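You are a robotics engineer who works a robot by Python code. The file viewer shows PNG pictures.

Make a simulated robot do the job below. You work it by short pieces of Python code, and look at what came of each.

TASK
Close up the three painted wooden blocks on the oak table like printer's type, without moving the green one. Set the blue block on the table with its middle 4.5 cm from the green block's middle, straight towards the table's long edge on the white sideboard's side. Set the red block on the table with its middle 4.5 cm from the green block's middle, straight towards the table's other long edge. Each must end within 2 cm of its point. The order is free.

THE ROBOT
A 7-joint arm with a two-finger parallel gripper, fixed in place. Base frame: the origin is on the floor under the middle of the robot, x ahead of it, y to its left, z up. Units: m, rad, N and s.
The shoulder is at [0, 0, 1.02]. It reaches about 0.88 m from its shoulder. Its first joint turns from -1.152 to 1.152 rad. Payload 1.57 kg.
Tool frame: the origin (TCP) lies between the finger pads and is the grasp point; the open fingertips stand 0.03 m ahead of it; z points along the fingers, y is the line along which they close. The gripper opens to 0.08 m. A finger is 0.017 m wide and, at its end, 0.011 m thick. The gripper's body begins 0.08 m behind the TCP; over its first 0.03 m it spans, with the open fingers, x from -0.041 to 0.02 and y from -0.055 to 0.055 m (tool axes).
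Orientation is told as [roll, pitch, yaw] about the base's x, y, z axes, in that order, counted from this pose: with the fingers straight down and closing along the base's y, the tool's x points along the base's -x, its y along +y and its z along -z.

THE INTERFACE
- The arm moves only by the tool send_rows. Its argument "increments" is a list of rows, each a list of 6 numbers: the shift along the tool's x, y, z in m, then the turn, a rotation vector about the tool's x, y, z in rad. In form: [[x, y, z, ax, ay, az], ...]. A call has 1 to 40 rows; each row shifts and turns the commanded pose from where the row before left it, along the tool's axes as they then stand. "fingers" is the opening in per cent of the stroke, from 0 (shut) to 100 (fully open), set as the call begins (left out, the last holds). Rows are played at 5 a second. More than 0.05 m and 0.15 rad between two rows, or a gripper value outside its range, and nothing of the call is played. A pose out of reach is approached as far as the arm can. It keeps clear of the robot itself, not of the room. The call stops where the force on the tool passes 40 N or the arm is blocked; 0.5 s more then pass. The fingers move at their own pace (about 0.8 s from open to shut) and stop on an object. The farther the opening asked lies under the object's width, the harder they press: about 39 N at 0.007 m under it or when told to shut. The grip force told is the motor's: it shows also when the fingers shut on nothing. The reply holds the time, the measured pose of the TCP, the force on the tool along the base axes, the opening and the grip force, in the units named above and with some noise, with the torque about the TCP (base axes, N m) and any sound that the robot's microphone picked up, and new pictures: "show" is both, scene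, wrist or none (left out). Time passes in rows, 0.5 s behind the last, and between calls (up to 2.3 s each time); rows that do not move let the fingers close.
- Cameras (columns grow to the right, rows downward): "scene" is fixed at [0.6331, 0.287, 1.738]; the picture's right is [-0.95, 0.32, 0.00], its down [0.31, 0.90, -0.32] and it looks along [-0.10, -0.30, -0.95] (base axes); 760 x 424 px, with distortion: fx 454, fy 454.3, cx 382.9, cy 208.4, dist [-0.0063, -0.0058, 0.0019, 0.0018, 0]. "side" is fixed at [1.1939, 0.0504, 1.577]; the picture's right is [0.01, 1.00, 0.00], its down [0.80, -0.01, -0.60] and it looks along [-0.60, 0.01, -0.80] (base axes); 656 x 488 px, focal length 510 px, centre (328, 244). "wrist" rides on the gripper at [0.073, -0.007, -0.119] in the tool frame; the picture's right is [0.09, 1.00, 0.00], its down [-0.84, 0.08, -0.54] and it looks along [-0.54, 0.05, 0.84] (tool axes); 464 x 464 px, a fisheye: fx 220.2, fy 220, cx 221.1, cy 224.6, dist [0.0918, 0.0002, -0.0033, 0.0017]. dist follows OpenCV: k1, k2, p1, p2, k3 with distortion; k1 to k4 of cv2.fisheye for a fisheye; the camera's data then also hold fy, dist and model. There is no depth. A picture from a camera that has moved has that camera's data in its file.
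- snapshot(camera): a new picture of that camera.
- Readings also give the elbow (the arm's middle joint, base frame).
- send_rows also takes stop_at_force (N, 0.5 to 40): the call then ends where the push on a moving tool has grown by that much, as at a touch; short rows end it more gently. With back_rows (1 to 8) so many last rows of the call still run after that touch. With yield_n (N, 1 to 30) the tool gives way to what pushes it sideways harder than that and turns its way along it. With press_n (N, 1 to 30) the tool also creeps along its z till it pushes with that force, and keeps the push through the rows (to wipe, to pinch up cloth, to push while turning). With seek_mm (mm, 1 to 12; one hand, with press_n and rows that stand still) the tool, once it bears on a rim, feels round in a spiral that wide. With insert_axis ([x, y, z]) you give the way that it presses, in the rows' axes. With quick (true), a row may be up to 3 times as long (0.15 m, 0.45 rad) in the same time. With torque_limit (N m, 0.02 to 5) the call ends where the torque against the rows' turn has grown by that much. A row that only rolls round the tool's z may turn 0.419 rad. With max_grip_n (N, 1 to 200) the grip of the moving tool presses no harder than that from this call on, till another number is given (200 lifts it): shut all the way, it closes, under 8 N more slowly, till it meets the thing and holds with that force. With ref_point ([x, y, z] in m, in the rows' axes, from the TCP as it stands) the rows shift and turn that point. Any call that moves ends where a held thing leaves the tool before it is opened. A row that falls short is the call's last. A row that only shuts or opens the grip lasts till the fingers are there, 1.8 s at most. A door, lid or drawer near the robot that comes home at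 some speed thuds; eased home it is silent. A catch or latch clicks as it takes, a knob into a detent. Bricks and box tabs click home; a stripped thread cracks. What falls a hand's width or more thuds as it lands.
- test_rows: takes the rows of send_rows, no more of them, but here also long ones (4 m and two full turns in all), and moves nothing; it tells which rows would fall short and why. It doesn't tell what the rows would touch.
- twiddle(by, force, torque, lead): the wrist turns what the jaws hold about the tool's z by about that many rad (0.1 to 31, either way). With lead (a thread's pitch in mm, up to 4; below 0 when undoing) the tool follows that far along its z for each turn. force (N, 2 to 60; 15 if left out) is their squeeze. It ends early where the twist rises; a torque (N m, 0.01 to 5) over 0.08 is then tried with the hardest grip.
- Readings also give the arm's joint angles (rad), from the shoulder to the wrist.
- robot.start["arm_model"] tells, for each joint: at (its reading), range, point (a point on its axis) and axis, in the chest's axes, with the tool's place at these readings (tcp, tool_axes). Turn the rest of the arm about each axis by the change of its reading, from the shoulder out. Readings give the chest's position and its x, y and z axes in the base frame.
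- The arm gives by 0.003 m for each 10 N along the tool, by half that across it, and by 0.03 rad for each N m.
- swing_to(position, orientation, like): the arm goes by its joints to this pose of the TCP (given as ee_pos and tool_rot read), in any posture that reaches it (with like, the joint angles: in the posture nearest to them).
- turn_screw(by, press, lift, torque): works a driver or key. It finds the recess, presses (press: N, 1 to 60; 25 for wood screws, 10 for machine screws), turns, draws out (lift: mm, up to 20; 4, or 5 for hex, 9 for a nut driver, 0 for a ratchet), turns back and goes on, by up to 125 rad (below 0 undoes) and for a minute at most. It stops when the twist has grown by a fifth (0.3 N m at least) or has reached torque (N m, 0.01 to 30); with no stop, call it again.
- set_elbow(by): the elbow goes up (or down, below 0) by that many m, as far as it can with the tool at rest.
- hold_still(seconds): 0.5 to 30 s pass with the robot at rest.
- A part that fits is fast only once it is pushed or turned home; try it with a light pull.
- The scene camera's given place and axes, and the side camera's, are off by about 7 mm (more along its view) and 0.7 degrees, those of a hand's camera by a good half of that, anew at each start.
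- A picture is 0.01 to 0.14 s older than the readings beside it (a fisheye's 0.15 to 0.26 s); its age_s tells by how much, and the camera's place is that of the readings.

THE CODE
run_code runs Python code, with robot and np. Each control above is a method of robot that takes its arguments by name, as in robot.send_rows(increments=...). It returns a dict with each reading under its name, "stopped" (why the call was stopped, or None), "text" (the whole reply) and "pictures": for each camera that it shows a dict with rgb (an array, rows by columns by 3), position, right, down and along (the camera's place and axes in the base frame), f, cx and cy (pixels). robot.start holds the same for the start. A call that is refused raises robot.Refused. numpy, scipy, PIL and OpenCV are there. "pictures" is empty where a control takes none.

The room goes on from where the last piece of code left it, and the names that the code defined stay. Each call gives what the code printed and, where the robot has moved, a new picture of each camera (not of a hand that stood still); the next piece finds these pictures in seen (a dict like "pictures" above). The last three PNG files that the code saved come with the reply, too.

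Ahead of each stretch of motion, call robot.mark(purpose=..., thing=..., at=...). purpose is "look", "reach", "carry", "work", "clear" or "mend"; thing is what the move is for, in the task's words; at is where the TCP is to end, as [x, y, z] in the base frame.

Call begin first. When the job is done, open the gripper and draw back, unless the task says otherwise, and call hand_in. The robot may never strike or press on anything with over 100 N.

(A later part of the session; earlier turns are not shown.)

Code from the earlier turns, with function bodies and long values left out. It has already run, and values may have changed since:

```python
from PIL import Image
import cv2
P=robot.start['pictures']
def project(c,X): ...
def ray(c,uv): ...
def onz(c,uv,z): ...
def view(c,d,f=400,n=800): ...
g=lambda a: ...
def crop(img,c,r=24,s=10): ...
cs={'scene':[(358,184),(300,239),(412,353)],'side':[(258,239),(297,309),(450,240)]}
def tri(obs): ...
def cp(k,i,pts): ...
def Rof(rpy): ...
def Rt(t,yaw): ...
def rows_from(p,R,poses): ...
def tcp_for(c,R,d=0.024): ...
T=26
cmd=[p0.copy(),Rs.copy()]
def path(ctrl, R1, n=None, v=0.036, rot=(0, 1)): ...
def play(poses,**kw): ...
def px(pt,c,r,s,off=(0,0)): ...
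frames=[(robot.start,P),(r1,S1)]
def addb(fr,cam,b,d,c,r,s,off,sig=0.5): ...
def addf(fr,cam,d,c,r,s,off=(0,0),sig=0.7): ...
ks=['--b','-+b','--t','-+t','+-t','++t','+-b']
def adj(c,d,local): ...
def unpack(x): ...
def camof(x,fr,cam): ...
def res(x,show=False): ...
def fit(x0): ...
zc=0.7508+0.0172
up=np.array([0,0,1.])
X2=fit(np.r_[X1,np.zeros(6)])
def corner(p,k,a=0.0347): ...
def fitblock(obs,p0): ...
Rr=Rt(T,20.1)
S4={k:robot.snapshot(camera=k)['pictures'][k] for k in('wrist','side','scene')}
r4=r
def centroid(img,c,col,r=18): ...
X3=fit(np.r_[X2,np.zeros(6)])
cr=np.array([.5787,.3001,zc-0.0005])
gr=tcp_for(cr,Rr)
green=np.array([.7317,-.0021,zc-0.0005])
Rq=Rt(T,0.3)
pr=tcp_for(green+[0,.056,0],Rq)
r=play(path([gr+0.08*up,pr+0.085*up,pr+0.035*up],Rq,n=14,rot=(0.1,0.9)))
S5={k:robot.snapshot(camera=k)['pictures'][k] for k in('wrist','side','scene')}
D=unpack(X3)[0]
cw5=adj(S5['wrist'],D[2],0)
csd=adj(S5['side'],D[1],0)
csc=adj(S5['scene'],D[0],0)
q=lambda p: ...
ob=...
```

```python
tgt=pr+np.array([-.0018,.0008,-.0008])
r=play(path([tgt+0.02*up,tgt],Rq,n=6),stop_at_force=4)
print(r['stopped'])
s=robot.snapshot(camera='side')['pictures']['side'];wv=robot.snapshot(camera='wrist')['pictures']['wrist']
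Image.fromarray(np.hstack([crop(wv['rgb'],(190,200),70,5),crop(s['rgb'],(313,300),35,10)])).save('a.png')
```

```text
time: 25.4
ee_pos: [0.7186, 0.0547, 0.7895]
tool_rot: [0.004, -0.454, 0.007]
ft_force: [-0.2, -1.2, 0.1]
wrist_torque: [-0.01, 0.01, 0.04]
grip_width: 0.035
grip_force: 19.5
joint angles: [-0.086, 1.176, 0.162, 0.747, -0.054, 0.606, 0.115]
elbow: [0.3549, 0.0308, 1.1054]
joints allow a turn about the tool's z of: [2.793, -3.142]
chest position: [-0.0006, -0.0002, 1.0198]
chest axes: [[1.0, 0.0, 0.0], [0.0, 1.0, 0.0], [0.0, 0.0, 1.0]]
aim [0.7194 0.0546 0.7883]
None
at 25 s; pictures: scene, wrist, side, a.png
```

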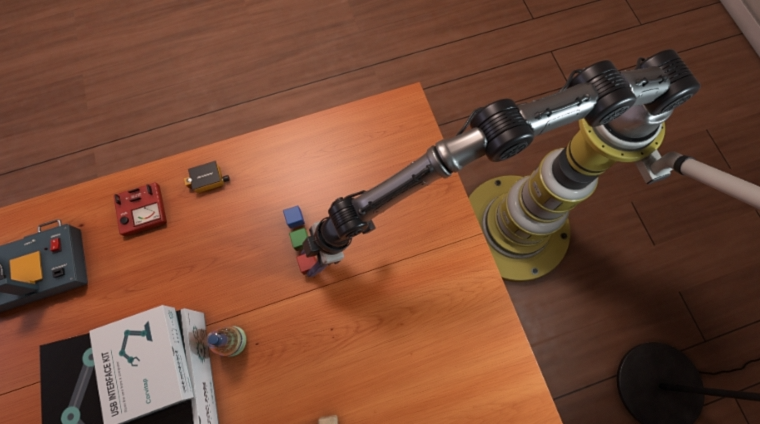

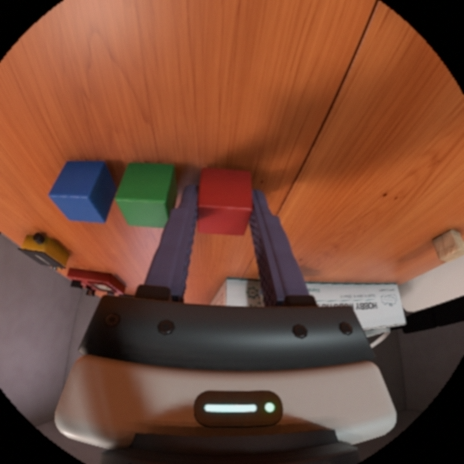

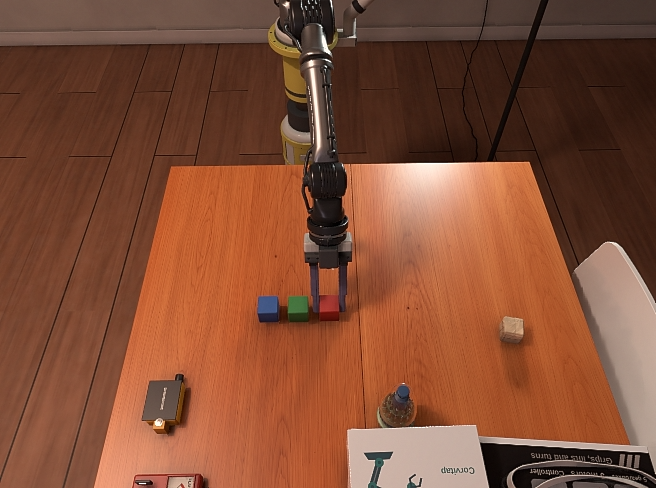

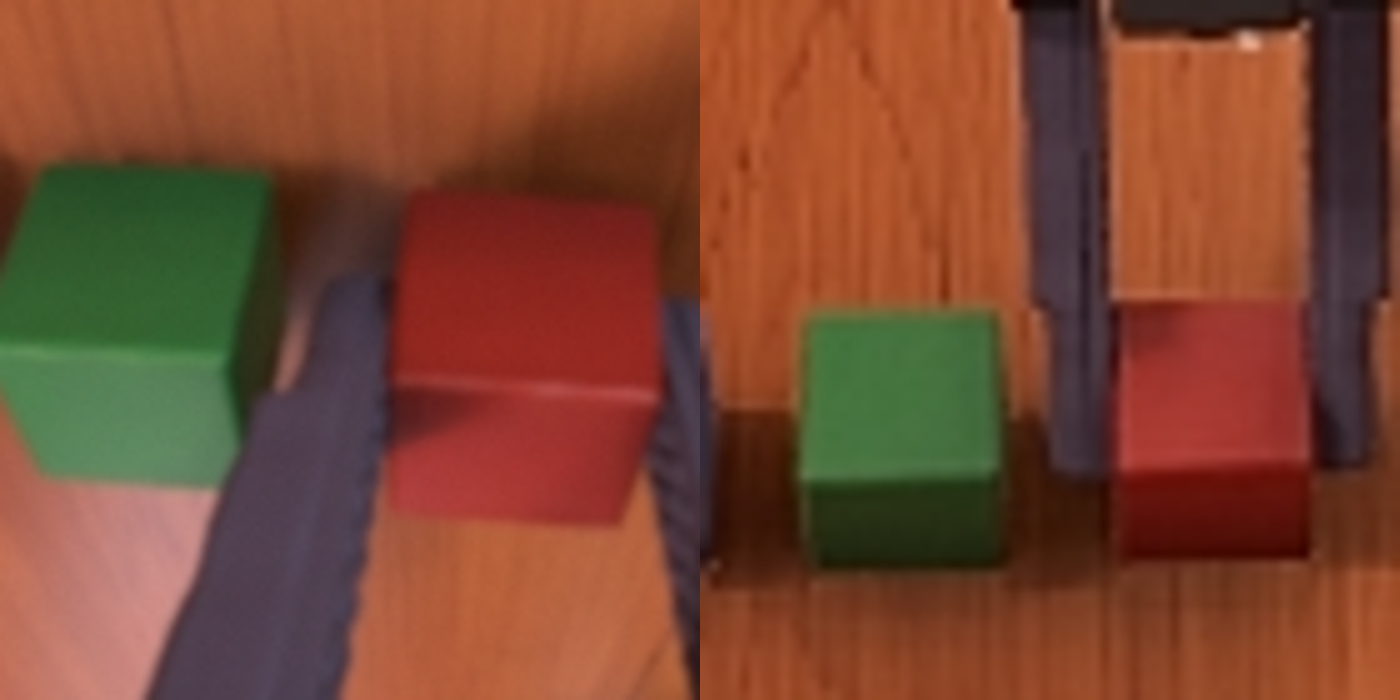

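```python
start=cmd[0].copy()
end=start-0.10*Rq[:,2]+np.array([-0.03,0,0.04])
robot.mark(purpose='clear',thing='red block',at=end.tolist())
g0=centroid(s['rgb'],cs['side'][1],'g')
r=play([(start,Rq)],fingers=49)
s2=robot.snapshot(camera='side')['pictures']['side']
print('green px shift',centroid(s2['rgb'],cs['side'][1],'g')-g0)
assert 0.0375<r['grip_width']<0.0415
back=start-0.055*Rq[:,2]+np.array([0,0,0.005])
r=play(path([back],Rq,n=5))
assert not r['stopped']
r=play(path([end],Rq,n=5),fingers=100)
S6={k:robot.snapshot(camera=k)['pictures'][k] for k in('wrist','side','scene')}
print('green px shift',centroid(S6['side']['rgb'],cs['side'][1],'g')-g0)
Image.fromarray(np.hstack([crop(S6['scene']['rgb'],(300,240),48,8),crop(S6['side']['rgb'],(298,308),48,8)])).save('a.png')
```

```text
time: 26.0
ee_pos: [0.7187, 0.0547, 0.7895]
tool_rot: [0.004, -0.454, 0.007]
ft_force: [0.3, -0.2, -0.4]
mean force: [0.05, -0.09, -0.01]
wrist_torque: [-0.03, -0.02, 0.02]
grip_width: 0.0388
grip_force: 0.0
joint angles: [-0.086, 1.176, 0.162, 0.747, -0.054, 0.604, 0.115]
elbow: [0.3549, 0.0308, 1.1054]
joints allow a turn about the tool's z of: [2.793, -3.142]
chest position: [-0.0006, -0.0002, 1.0198]
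chest axes: [[1.0, 0.0, 0.0], [0.0, 1.0, 0.0], [0.0, 0.0, 1.0]]
aim [0.7194 0.0546 0.7883]
green px shift [-0.01454271 -0.00962248]
time: 27.4
ee_pos: [0.6945, 0.0547, 0.8427]
tool_rot: [0.004, -0.454, 0.007]
ft_force: [0.5, -0.2, -0.4]
wrist_torque: [0.02, -0.01, -0.01]
grip_width: 0.0388
grip_force: 0.1
joint angles: [-0.087, 0.979, 0.215, 0.913, -0.058, 0.585, 0.12]
elbow: [0.3352, 0.0276, 1.1645]
joints allow a turn about the tool's z of: [2.793, -3.142]
chest position: [-0.0006, -0.0002, 1.0198]
chest axes: [[1.0, 0.0, 0.0], [0.0, 1.0, 0.0], [0.0, 0.0, 1.0]]
aim [0.6953 0.0545 0.8427]
time: 28.8
ee_pos: [0.6461, 0.0551, 0.9187]
tool_rot: [0.004, -0.454, 0.007]
ft_force: [0.4, -0.4, 0.3]
wrist_torque: [-0.01, 0.02, -0.02]
grip_width: 0.08
grip_force: 0.0
joint angles: [-0.096, 0.698, 0.269, 1.147, -0.066, 0.576, 0.136]
elbow: [0.2849, 0.0302, 1.2404]
joints allow a turn about the tool's z of: [2.793, -3.142]
chest position: [-0.0006, -0.0002, 1.0198]
chest axes: [[1.0, 0.0, 0.0], [0.0, 1.0, 0.0], [0.0, 0.0, 1.0]]
aim [0.6455 0.0544 0.9182]
green px shift [ 0.01992619 -0.03119666]
at 29 s; pictures: scene, wrist, side, a.png
```

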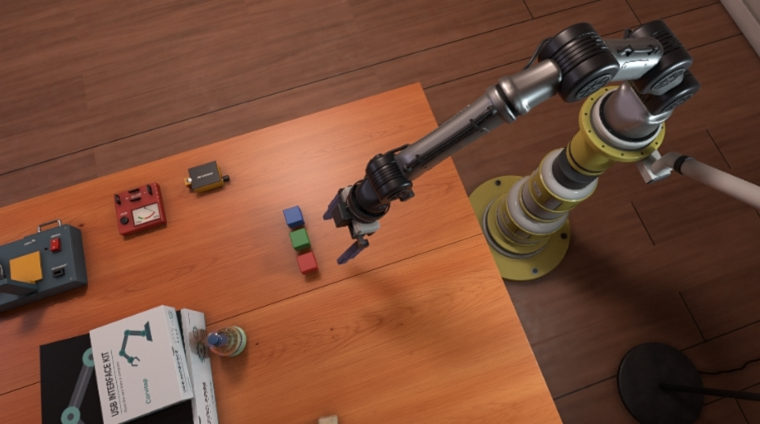

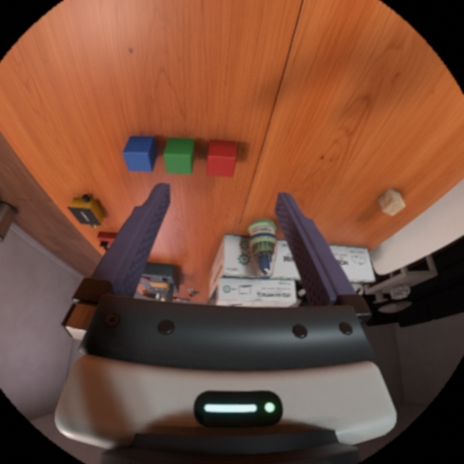

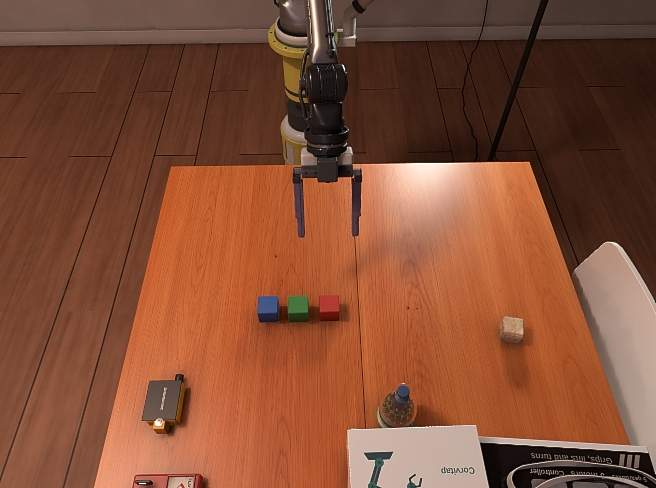

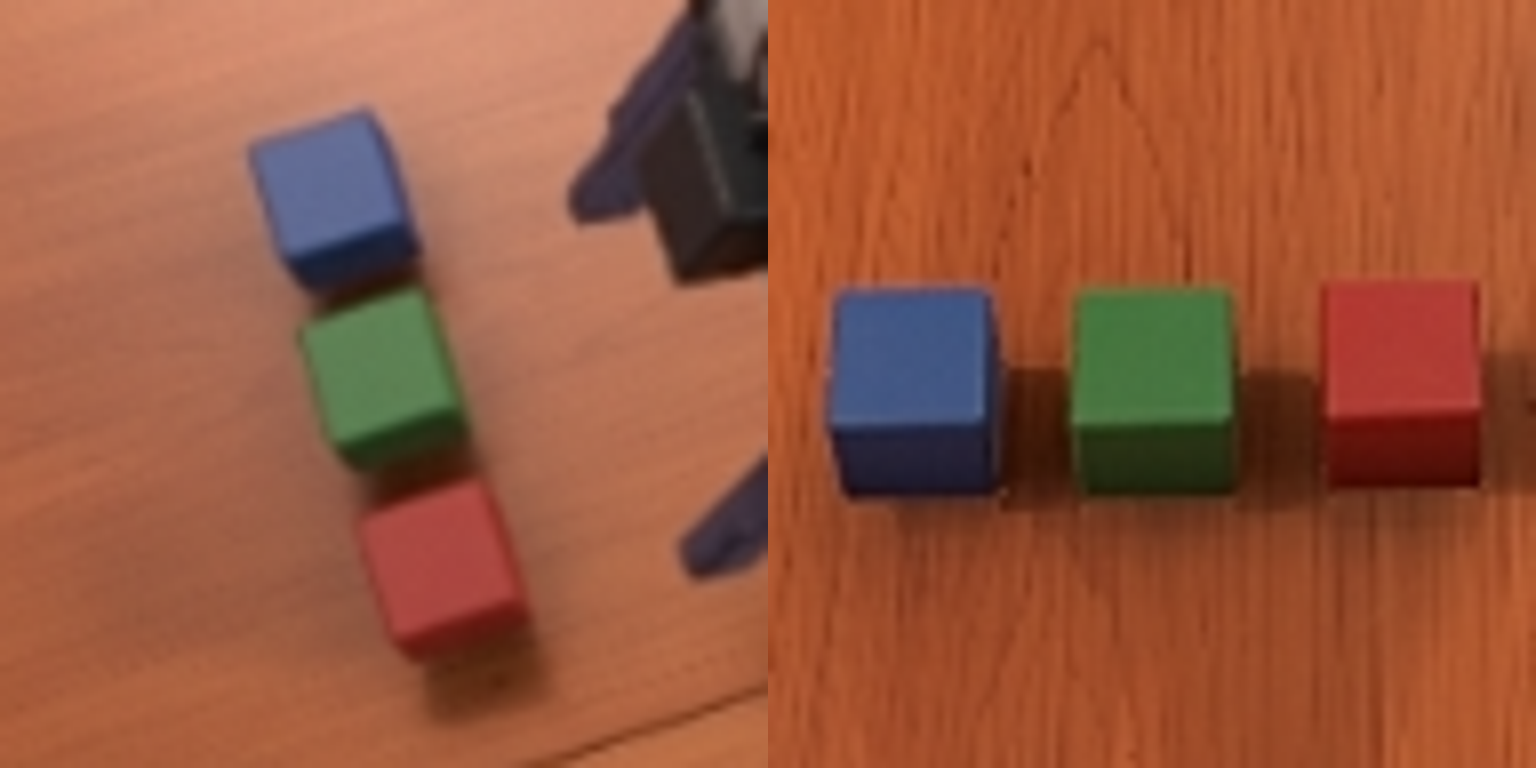

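```python
fin={'scene':([(249,148),(368,108),(402,218),(284,260)],[(300,328),(418,288),(452,402),(333,443)],[(358,522),(478,481),(516,600),(396,641)]),
'side':([(838,289),(991,288),(985,421),(831,423)],[(1077,289),(1232,288),(1232,420),(1072,422)],[(1323,283),(1478,281),(1482,414),(1323,416)])}
for k,cam,c,off in(('scene',csc,(300,240),(0,0)),('side',csd,(298,308),(768,0))):
    b,g_,rd=[onz(cam,[px(p,c,48,8,off) for p in f],0.7845).mean(0)[:2] for f in fin[k]]
    print(k,'blue-green',(b-g_).round(4),'red-green',(rd-g_).round(4),'err',np.linalg.norm(b-g_-[0,-.045]).round(4),np.linalg.norm(rd-g_-[0,.045]).round(4))
    print(' green shift from start',(onz(cam,centroid(S6[k]['rgb'],cs[k][1],'g'),.775)-onz(cam,centroid(P[k]['rgb'],cs[k][1],'g'),.775)).round(4))
```

```text
scene blue-green [-0.0004 -0.0541] red-green [-0.0014  0.057 ] err 0.0092 0.0121
 green shift from start [[0.     0.0011 0.    ]]
side blue-green [-0.0007 -0.0543] red-green [-0.0008  0.0557] err 0.0094 0.0108
 green shift from start [[0.0003 0.0023 0.    ]]
at 29 s; pictures: none, as the robot has not moved
```

Request:
hand_in()

```text
Handed in.
```

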